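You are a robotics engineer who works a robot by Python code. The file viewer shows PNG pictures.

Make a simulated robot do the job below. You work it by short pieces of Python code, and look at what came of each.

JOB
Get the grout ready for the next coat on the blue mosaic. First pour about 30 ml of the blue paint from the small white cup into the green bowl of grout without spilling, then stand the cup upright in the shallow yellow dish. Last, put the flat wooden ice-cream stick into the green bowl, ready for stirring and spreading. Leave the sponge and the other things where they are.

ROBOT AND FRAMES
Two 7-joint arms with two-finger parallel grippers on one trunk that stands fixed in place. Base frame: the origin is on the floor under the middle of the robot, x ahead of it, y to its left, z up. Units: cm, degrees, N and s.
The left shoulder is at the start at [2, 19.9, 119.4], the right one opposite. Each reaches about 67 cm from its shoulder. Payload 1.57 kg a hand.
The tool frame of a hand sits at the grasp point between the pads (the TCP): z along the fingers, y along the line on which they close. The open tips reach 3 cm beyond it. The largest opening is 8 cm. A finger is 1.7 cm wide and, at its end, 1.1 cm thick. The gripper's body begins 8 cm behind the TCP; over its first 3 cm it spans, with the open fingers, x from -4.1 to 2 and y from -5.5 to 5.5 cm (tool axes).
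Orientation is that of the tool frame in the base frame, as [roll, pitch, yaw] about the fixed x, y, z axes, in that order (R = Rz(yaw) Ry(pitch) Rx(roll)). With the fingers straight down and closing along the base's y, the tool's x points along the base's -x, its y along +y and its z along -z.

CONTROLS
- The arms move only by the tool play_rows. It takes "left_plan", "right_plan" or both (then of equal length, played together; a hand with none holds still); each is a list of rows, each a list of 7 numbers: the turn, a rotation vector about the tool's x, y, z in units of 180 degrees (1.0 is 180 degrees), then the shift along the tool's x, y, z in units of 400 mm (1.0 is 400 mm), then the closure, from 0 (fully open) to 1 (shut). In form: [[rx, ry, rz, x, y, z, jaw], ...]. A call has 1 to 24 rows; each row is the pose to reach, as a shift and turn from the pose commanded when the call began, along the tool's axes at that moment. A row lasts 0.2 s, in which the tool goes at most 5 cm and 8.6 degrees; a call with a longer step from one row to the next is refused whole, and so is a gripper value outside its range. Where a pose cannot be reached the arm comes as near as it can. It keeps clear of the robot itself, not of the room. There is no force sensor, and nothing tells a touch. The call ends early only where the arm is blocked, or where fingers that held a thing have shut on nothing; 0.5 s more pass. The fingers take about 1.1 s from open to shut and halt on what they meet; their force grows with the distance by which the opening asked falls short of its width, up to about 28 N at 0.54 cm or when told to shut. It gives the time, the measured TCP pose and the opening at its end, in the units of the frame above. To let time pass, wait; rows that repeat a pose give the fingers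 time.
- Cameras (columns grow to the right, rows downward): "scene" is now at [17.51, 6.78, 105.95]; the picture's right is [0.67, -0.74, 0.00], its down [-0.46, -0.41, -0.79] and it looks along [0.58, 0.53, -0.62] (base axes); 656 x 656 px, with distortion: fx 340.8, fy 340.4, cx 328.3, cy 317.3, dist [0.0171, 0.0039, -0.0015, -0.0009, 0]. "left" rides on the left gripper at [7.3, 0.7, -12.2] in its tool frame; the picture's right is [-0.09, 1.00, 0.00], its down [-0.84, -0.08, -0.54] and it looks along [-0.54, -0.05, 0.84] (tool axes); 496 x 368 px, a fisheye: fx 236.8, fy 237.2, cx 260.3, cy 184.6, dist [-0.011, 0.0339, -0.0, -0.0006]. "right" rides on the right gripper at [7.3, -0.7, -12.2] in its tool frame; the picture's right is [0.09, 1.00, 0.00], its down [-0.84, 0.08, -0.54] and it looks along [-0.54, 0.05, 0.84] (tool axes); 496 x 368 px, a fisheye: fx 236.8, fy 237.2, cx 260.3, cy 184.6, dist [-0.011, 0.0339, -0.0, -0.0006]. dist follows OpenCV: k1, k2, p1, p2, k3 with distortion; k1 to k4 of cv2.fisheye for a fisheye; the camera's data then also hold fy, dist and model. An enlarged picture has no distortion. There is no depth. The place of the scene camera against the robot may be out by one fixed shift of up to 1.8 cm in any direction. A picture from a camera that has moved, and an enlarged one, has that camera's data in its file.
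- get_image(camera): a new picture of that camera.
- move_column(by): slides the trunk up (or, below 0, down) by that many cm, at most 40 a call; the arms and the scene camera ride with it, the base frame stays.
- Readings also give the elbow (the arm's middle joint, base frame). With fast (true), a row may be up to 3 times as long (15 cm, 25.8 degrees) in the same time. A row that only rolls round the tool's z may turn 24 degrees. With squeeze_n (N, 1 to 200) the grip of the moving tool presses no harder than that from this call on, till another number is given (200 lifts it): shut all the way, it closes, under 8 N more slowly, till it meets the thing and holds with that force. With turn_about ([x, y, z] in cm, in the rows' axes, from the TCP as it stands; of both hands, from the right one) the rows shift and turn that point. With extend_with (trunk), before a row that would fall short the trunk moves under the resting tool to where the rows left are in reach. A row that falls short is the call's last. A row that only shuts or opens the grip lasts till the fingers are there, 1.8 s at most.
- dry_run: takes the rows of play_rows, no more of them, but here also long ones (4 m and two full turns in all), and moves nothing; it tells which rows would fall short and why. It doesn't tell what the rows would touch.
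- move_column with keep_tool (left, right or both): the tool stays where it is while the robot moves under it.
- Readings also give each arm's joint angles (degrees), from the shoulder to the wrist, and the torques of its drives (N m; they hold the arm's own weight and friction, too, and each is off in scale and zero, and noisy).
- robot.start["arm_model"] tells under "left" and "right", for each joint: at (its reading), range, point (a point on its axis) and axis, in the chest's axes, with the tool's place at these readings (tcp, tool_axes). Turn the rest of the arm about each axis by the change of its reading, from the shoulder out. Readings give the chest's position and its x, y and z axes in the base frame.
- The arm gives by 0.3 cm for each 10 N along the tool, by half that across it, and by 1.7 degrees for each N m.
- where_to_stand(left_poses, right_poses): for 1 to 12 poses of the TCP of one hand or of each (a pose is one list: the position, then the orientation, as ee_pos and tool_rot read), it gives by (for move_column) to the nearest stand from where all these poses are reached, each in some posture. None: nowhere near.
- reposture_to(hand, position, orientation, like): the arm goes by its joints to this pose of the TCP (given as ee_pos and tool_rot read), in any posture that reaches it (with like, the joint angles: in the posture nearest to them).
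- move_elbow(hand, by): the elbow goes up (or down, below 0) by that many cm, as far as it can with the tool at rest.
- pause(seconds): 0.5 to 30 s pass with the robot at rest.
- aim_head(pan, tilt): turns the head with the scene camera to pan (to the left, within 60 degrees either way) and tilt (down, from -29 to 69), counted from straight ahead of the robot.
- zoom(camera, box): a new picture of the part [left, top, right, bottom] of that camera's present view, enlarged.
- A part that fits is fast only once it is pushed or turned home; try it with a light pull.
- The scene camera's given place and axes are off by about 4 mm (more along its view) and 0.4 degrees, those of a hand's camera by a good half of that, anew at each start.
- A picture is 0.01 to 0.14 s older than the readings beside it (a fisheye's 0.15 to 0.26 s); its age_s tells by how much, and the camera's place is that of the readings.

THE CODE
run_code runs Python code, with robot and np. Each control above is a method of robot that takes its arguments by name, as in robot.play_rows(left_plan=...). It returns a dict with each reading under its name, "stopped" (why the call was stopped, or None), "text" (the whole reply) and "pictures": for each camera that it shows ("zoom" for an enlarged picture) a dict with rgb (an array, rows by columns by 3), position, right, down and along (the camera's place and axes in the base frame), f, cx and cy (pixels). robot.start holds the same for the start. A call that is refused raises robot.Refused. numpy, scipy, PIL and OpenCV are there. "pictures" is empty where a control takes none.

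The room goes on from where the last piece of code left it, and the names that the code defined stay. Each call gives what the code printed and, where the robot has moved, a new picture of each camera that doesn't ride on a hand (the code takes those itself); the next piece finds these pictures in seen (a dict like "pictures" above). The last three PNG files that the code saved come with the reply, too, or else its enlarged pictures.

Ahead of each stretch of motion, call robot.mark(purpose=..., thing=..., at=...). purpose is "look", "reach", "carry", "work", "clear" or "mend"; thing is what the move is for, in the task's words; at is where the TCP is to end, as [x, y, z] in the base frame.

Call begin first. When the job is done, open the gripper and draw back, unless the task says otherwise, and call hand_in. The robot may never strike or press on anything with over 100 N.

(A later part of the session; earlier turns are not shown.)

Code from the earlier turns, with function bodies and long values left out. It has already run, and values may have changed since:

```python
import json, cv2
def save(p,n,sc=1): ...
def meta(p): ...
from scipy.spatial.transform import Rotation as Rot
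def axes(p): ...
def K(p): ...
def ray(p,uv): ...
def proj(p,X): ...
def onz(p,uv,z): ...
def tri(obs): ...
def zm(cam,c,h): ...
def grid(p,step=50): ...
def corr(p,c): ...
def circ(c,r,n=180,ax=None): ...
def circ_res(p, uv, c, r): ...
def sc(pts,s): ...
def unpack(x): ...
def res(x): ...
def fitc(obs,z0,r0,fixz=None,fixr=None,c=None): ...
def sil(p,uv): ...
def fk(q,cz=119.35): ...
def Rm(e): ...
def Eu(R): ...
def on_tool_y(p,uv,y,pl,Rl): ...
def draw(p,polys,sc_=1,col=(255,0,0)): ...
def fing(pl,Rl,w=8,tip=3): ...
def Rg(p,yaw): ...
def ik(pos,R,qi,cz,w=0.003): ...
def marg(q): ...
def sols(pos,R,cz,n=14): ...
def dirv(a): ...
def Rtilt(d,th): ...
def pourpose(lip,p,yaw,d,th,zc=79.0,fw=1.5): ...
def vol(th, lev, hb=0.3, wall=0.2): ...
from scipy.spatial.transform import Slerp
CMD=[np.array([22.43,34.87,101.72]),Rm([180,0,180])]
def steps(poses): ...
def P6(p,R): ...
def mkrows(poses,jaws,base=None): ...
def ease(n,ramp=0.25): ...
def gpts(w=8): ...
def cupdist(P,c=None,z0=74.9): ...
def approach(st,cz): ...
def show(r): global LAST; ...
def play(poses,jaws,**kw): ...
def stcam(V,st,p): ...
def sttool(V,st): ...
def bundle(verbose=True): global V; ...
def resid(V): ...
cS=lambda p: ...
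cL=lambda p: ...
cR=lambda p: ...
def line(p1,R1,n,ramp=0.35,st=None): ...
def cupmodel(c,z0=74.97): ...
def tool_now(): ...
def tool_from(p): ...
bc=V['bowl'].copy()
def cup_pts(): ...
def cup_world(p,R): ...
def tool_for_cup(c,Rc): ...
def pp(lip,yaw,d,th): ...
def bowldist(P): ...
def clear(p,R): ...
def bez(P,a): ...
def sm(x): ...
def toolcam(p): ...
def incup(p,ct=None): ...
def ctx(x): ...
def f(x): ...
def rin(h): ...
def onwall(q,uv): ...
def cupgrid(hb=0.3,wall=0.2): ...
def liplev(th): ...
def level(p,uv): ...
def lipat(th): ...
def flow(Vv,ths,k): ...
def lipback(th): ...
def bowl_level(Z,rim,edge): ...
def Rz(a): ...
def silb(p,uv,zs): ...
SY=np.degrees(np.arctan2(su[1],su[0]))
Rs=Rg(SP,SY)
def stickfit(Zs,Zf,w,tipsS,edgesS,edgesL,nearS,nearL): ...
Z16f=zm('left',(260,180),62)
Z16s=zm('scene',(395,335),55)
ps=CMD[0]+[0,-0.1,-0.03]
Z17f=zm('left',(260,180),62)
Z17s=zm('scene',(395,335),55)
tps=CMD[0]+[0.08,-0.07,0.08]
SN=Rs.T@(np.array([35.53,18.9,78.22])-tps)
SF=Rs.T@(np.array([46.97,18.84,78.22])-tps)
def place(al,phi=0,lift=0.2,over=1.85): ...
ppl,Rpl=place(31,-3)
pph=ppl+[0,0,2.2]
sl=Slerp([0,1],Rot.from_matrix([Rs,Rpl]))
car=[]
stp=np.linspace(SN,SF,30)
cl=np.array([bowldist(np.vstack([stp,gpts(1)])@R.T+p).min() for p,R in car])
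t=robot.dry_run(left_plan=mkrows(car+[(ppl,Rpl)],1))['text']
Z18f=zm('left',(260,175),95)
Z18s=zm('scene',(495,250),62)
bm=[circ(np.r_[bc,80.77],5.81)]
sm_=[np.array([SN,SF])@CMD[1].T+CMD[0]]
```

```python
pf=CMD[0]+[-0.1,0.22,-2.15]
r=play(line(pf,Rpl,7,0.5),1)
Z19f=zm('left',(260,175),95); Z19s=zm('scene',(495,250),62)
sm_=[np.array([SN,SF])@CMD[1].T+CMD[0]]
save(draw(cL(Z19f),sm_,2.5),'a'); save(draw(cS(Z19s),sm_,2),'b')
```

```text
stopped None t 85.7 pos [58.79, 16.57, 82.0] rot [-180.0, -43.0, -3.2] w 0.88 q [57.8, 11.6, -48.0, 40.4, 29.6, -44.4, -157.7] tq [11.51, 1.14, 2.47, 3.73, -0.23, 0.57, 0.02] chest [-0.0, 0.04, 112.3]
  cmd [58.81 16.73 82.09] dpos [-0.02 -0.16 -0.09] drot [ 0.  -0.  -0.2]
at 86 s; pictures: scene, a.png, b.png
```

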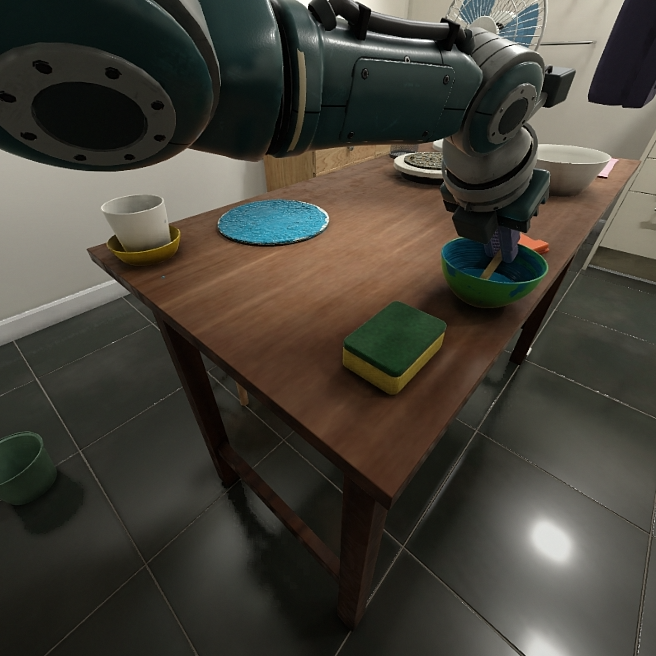

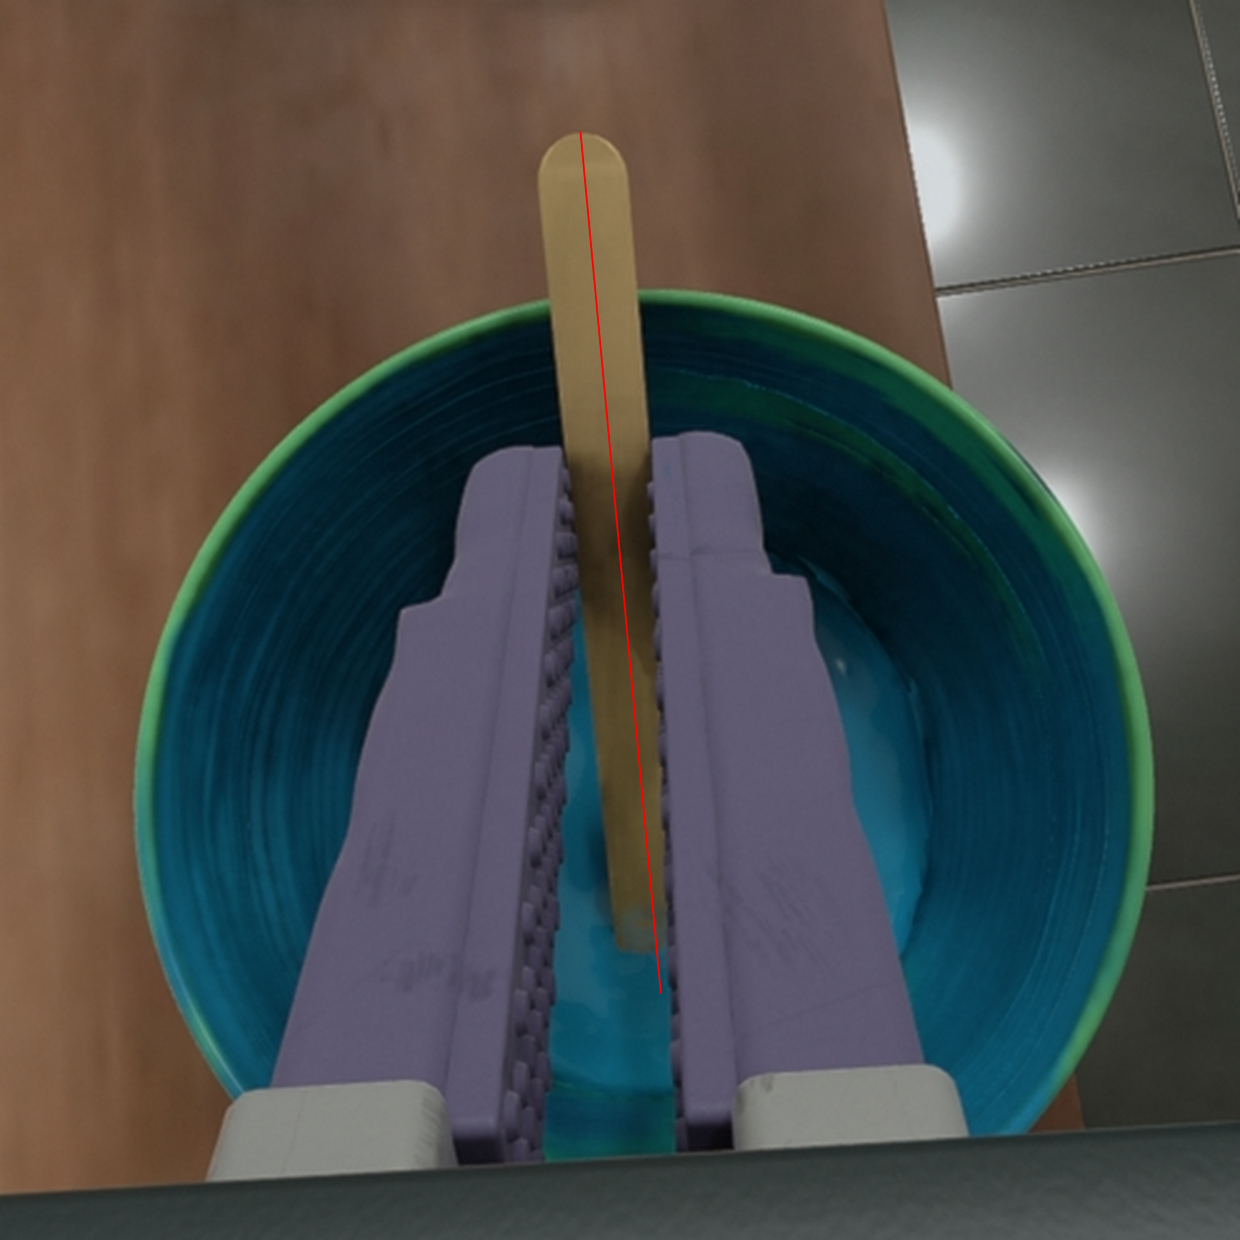

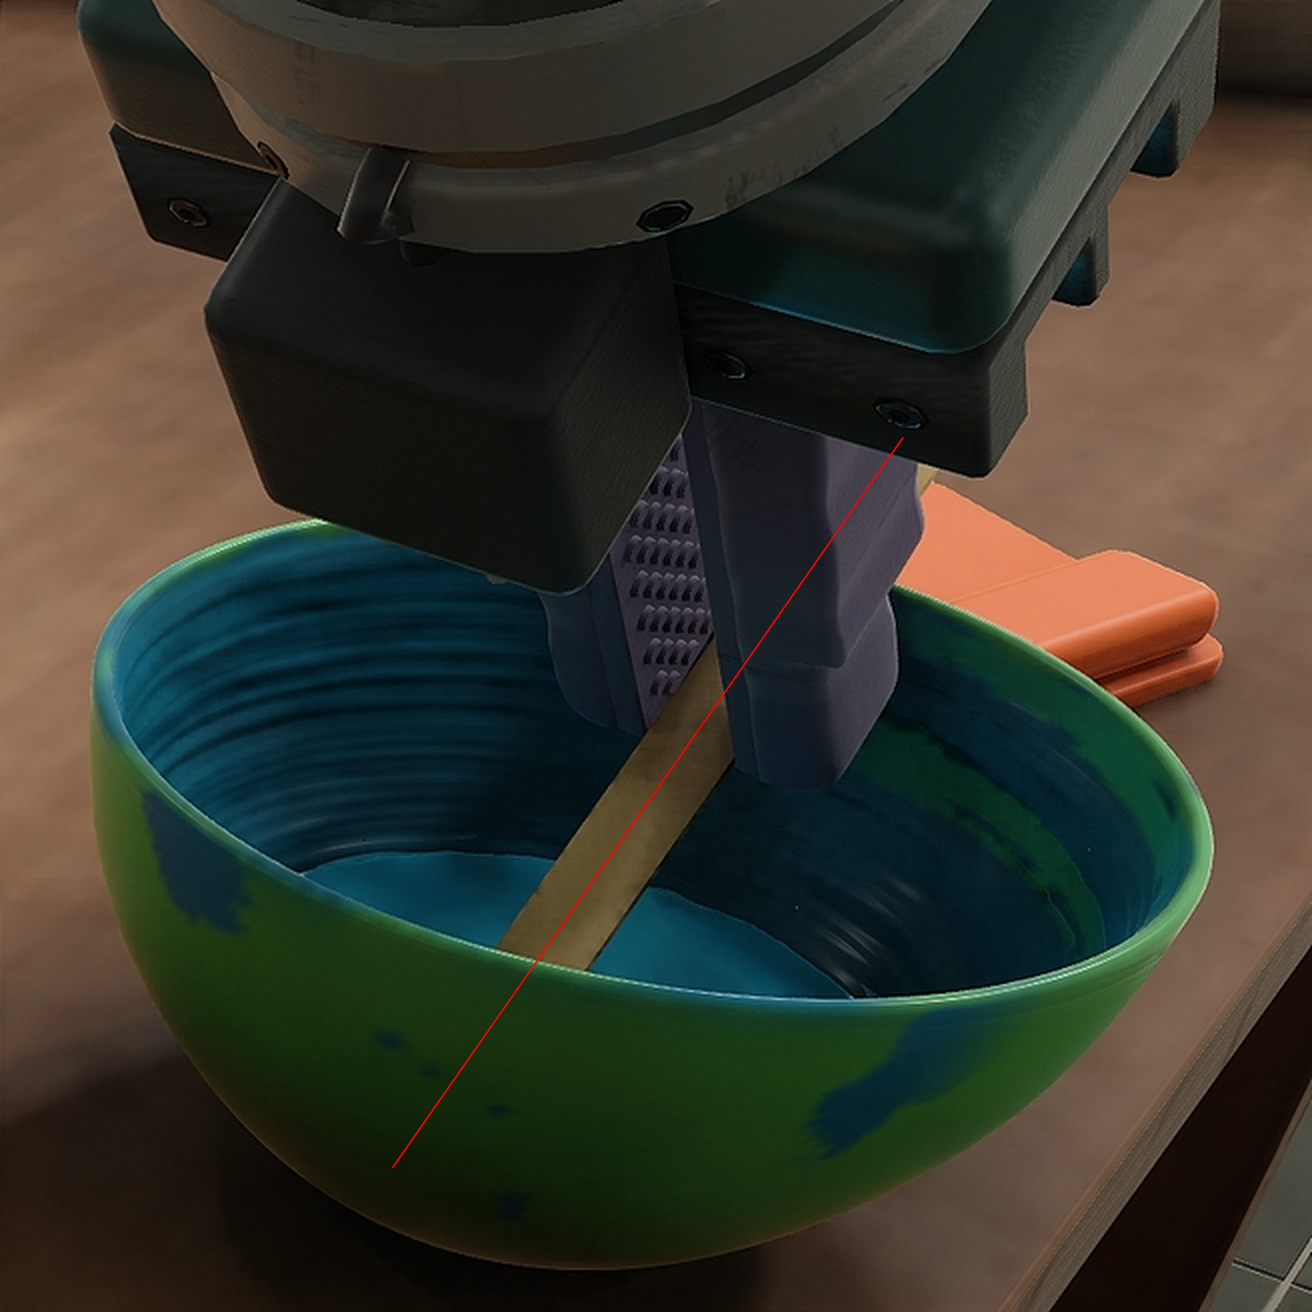

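```python
p0=CMD[0].copy(); pe=np.array([49.5,22,94.0])
out=[(p0,Rpl),(p0,Rpl)];jw=[0.72,0.72]
for a in ease(12,0.4):
    p=bez([p0,p0+[-3.5,0,5.5],pe],a); out.append((p,Rpl)); jw.append(float(0.72*(1-sm((p[2]-85.5)/7.5))))
cl=np.array([bowldist(gpts(8*(1-j))@R.T+p).min() for (p,R),j in zip(out,jw)]); t=robot.dry_run(left_plan=mkrows(out,jw))['text']; print(t,cl)
assert t.startswith('every') and cl.min()>0.4
robot.mark(purpose='clear',thing='flat wooden ice-cream stick',at=[float(v) for v in pe])
r=play(out,jw)
L20=robot.get_image(camera='left')['pictures']['left']; u=proj(L20,np.r_[bc,79])[0]
Z20f=zm('left',u,70); Z20s=zm('scene',(495,260),65)
save(L20,'a',2); save(Z20f,'b',2); save(Z20s,'c',1.5)
```

```text
every row is in reach [ 0.84  0.84  0.94  1.29  2.    2.96  3.6   4.35  5.85  7.54  8.71  9.63 10.22 10.42]
stopped None t 89.5 pos [49.56, 21.78, 94.04] rot [-179.6, -42.9, -3.3] w 7.97 q [49.2, 39.9, -38.2, 100.6, 36.8, -79.4, -146.4] tq [9.85, 2.61, 4.48, 2.34, -0.22, 0.41, -0.08] chest [-0.0, 0.04, 112.35]
  cmd [49.5 22.  94. ] dpos [ 0.06 -0.22  0.04] drot [ 0.3   0.08 -0.03]
at 89 s; pictures: scene, a.png, b.png, c.png
```

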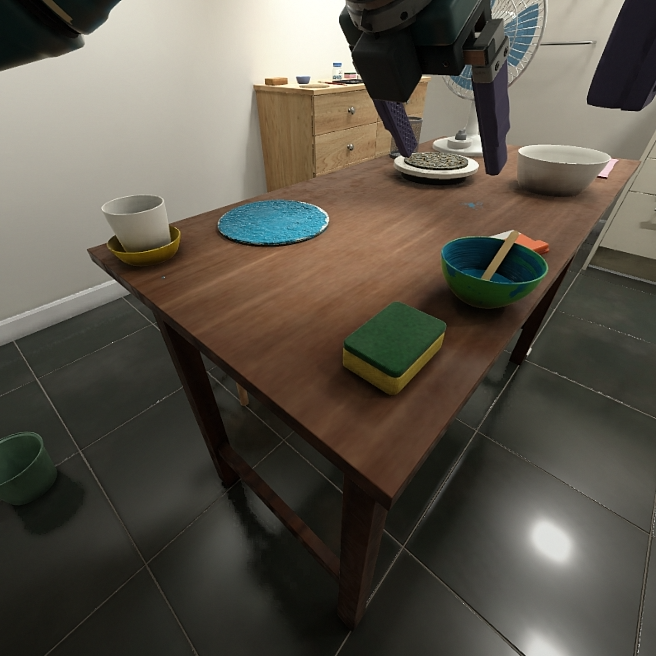

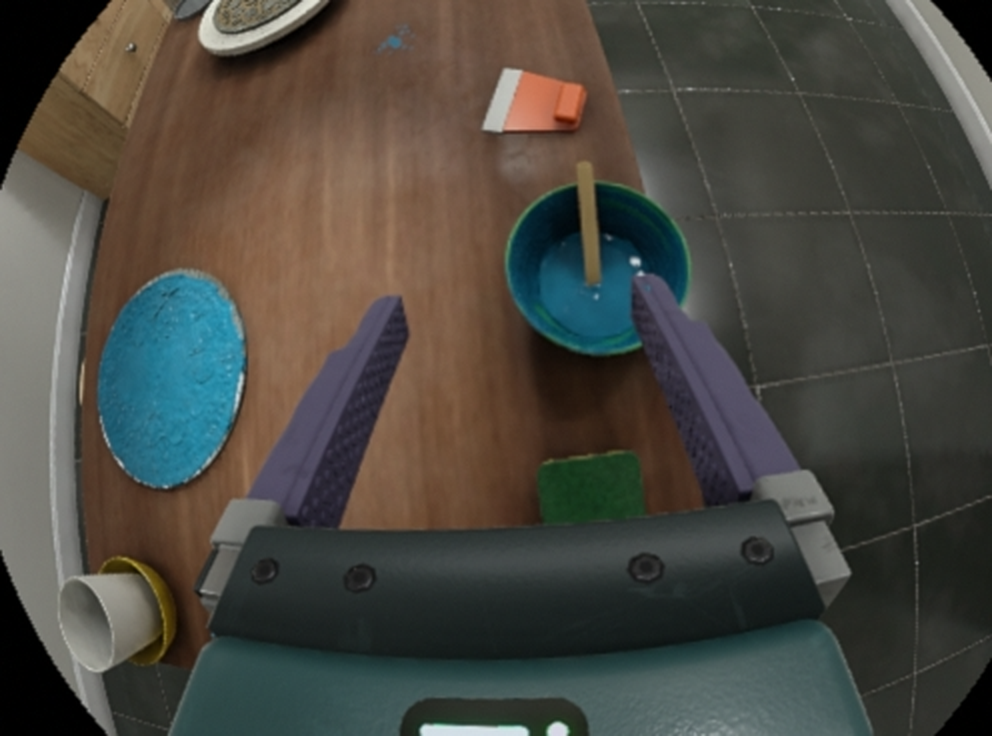

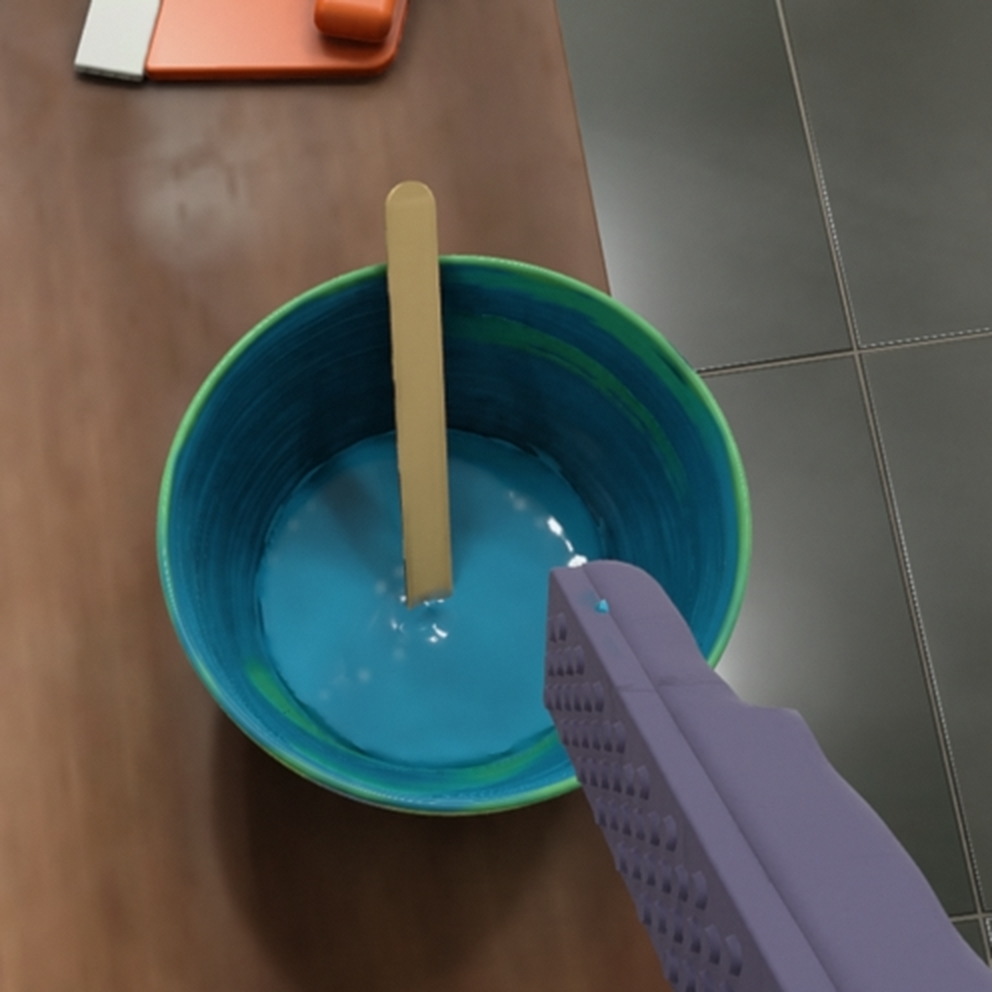

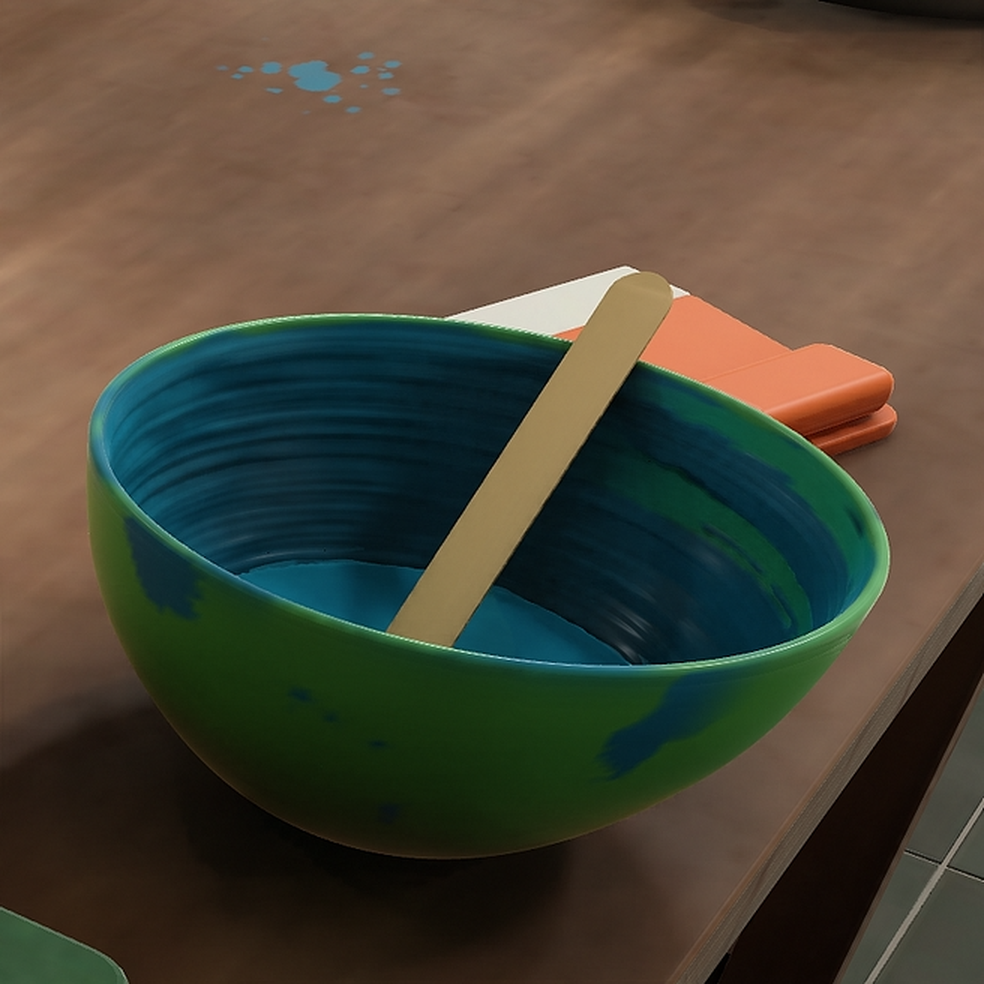

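```python
Z21s=zm('scene',(495,260),65); print(np.abs(cv2.GaussianBlur(Z21s['rgb'],(0,0),2).astype(int)-cv2.GaussianBlur(Z20s['rgb'],(0,0),2)).max())
save(zm('scene',(215,290),130),'a',1.6); save(zm('scene',(420,330),140),'b',1.6)
```

```text
2
at 89 s; pictures: a.png, b.png
```

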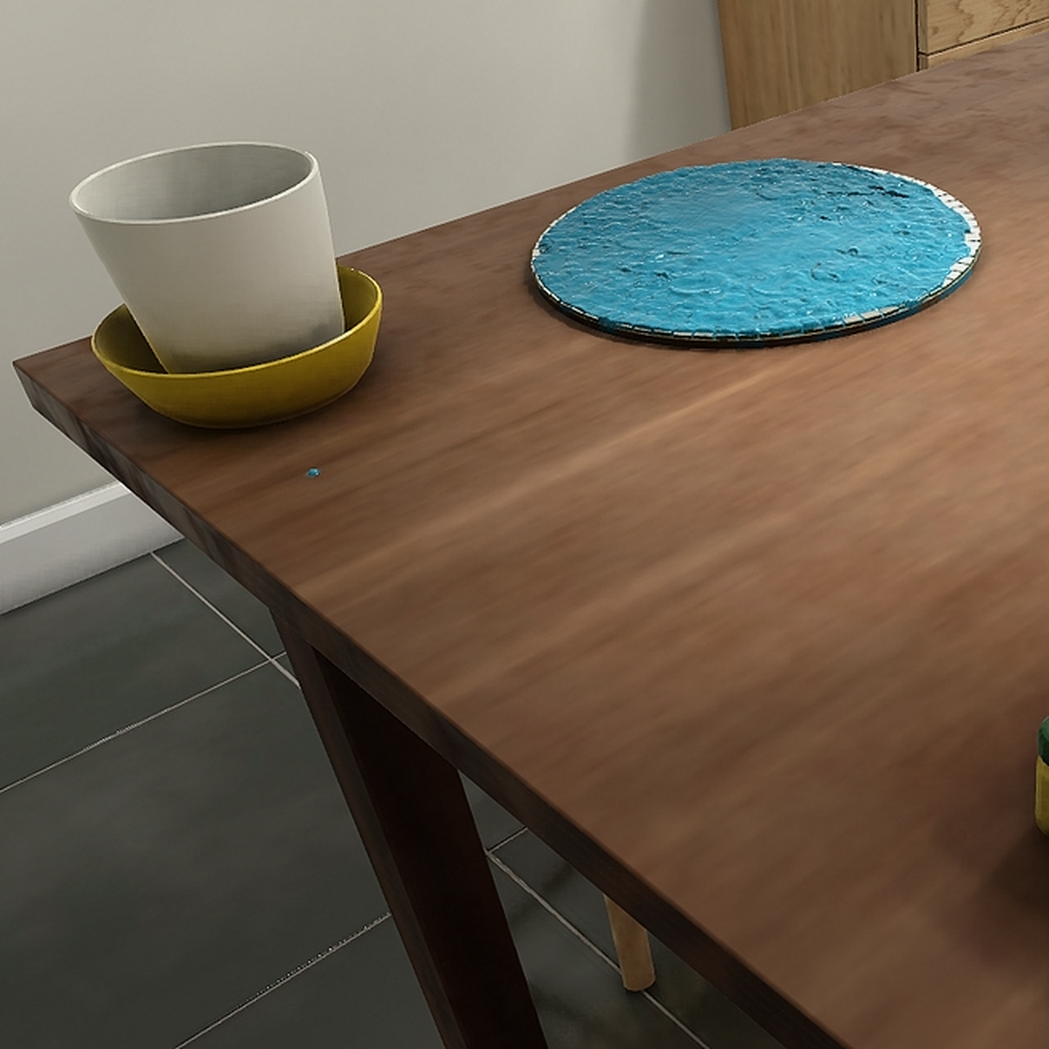

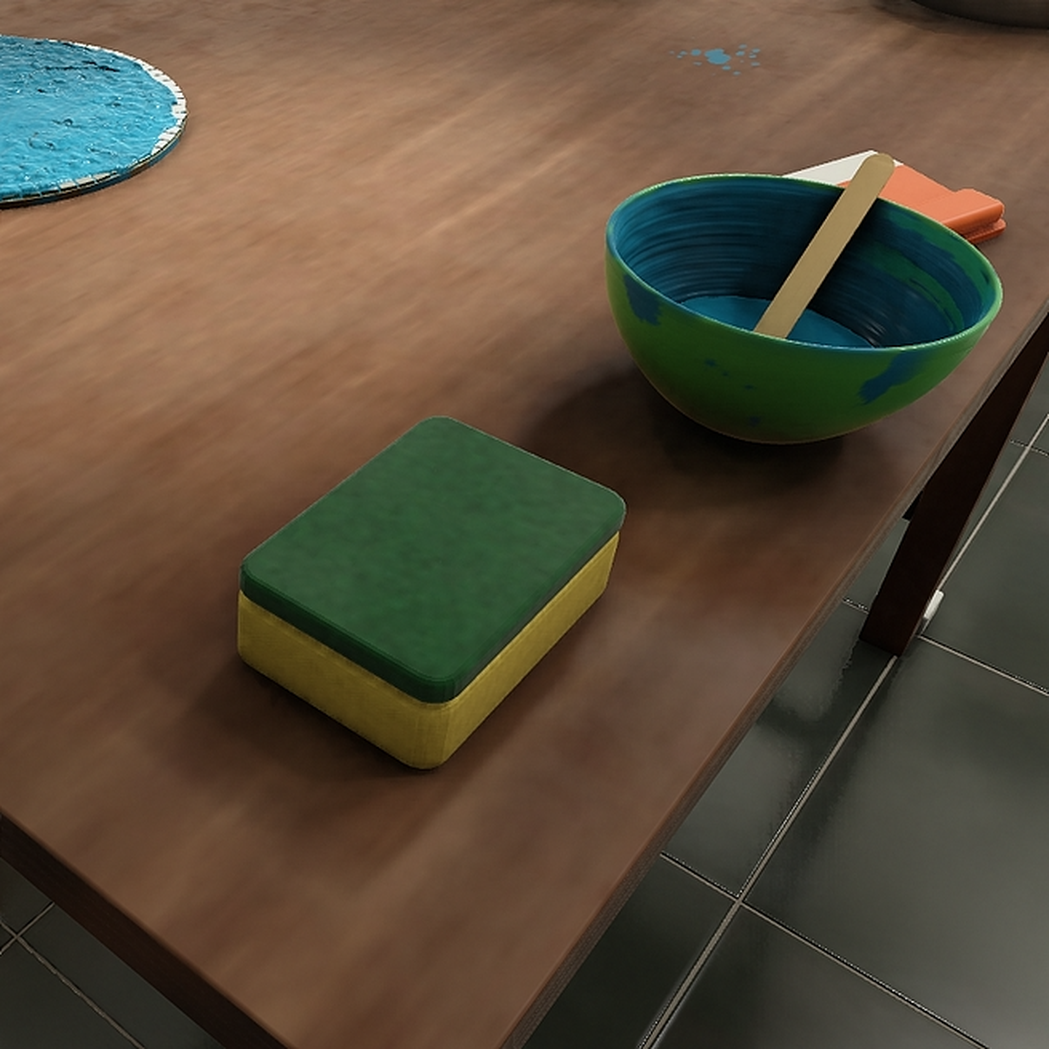

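Request:
hand_in()

```text
Handed in.
```

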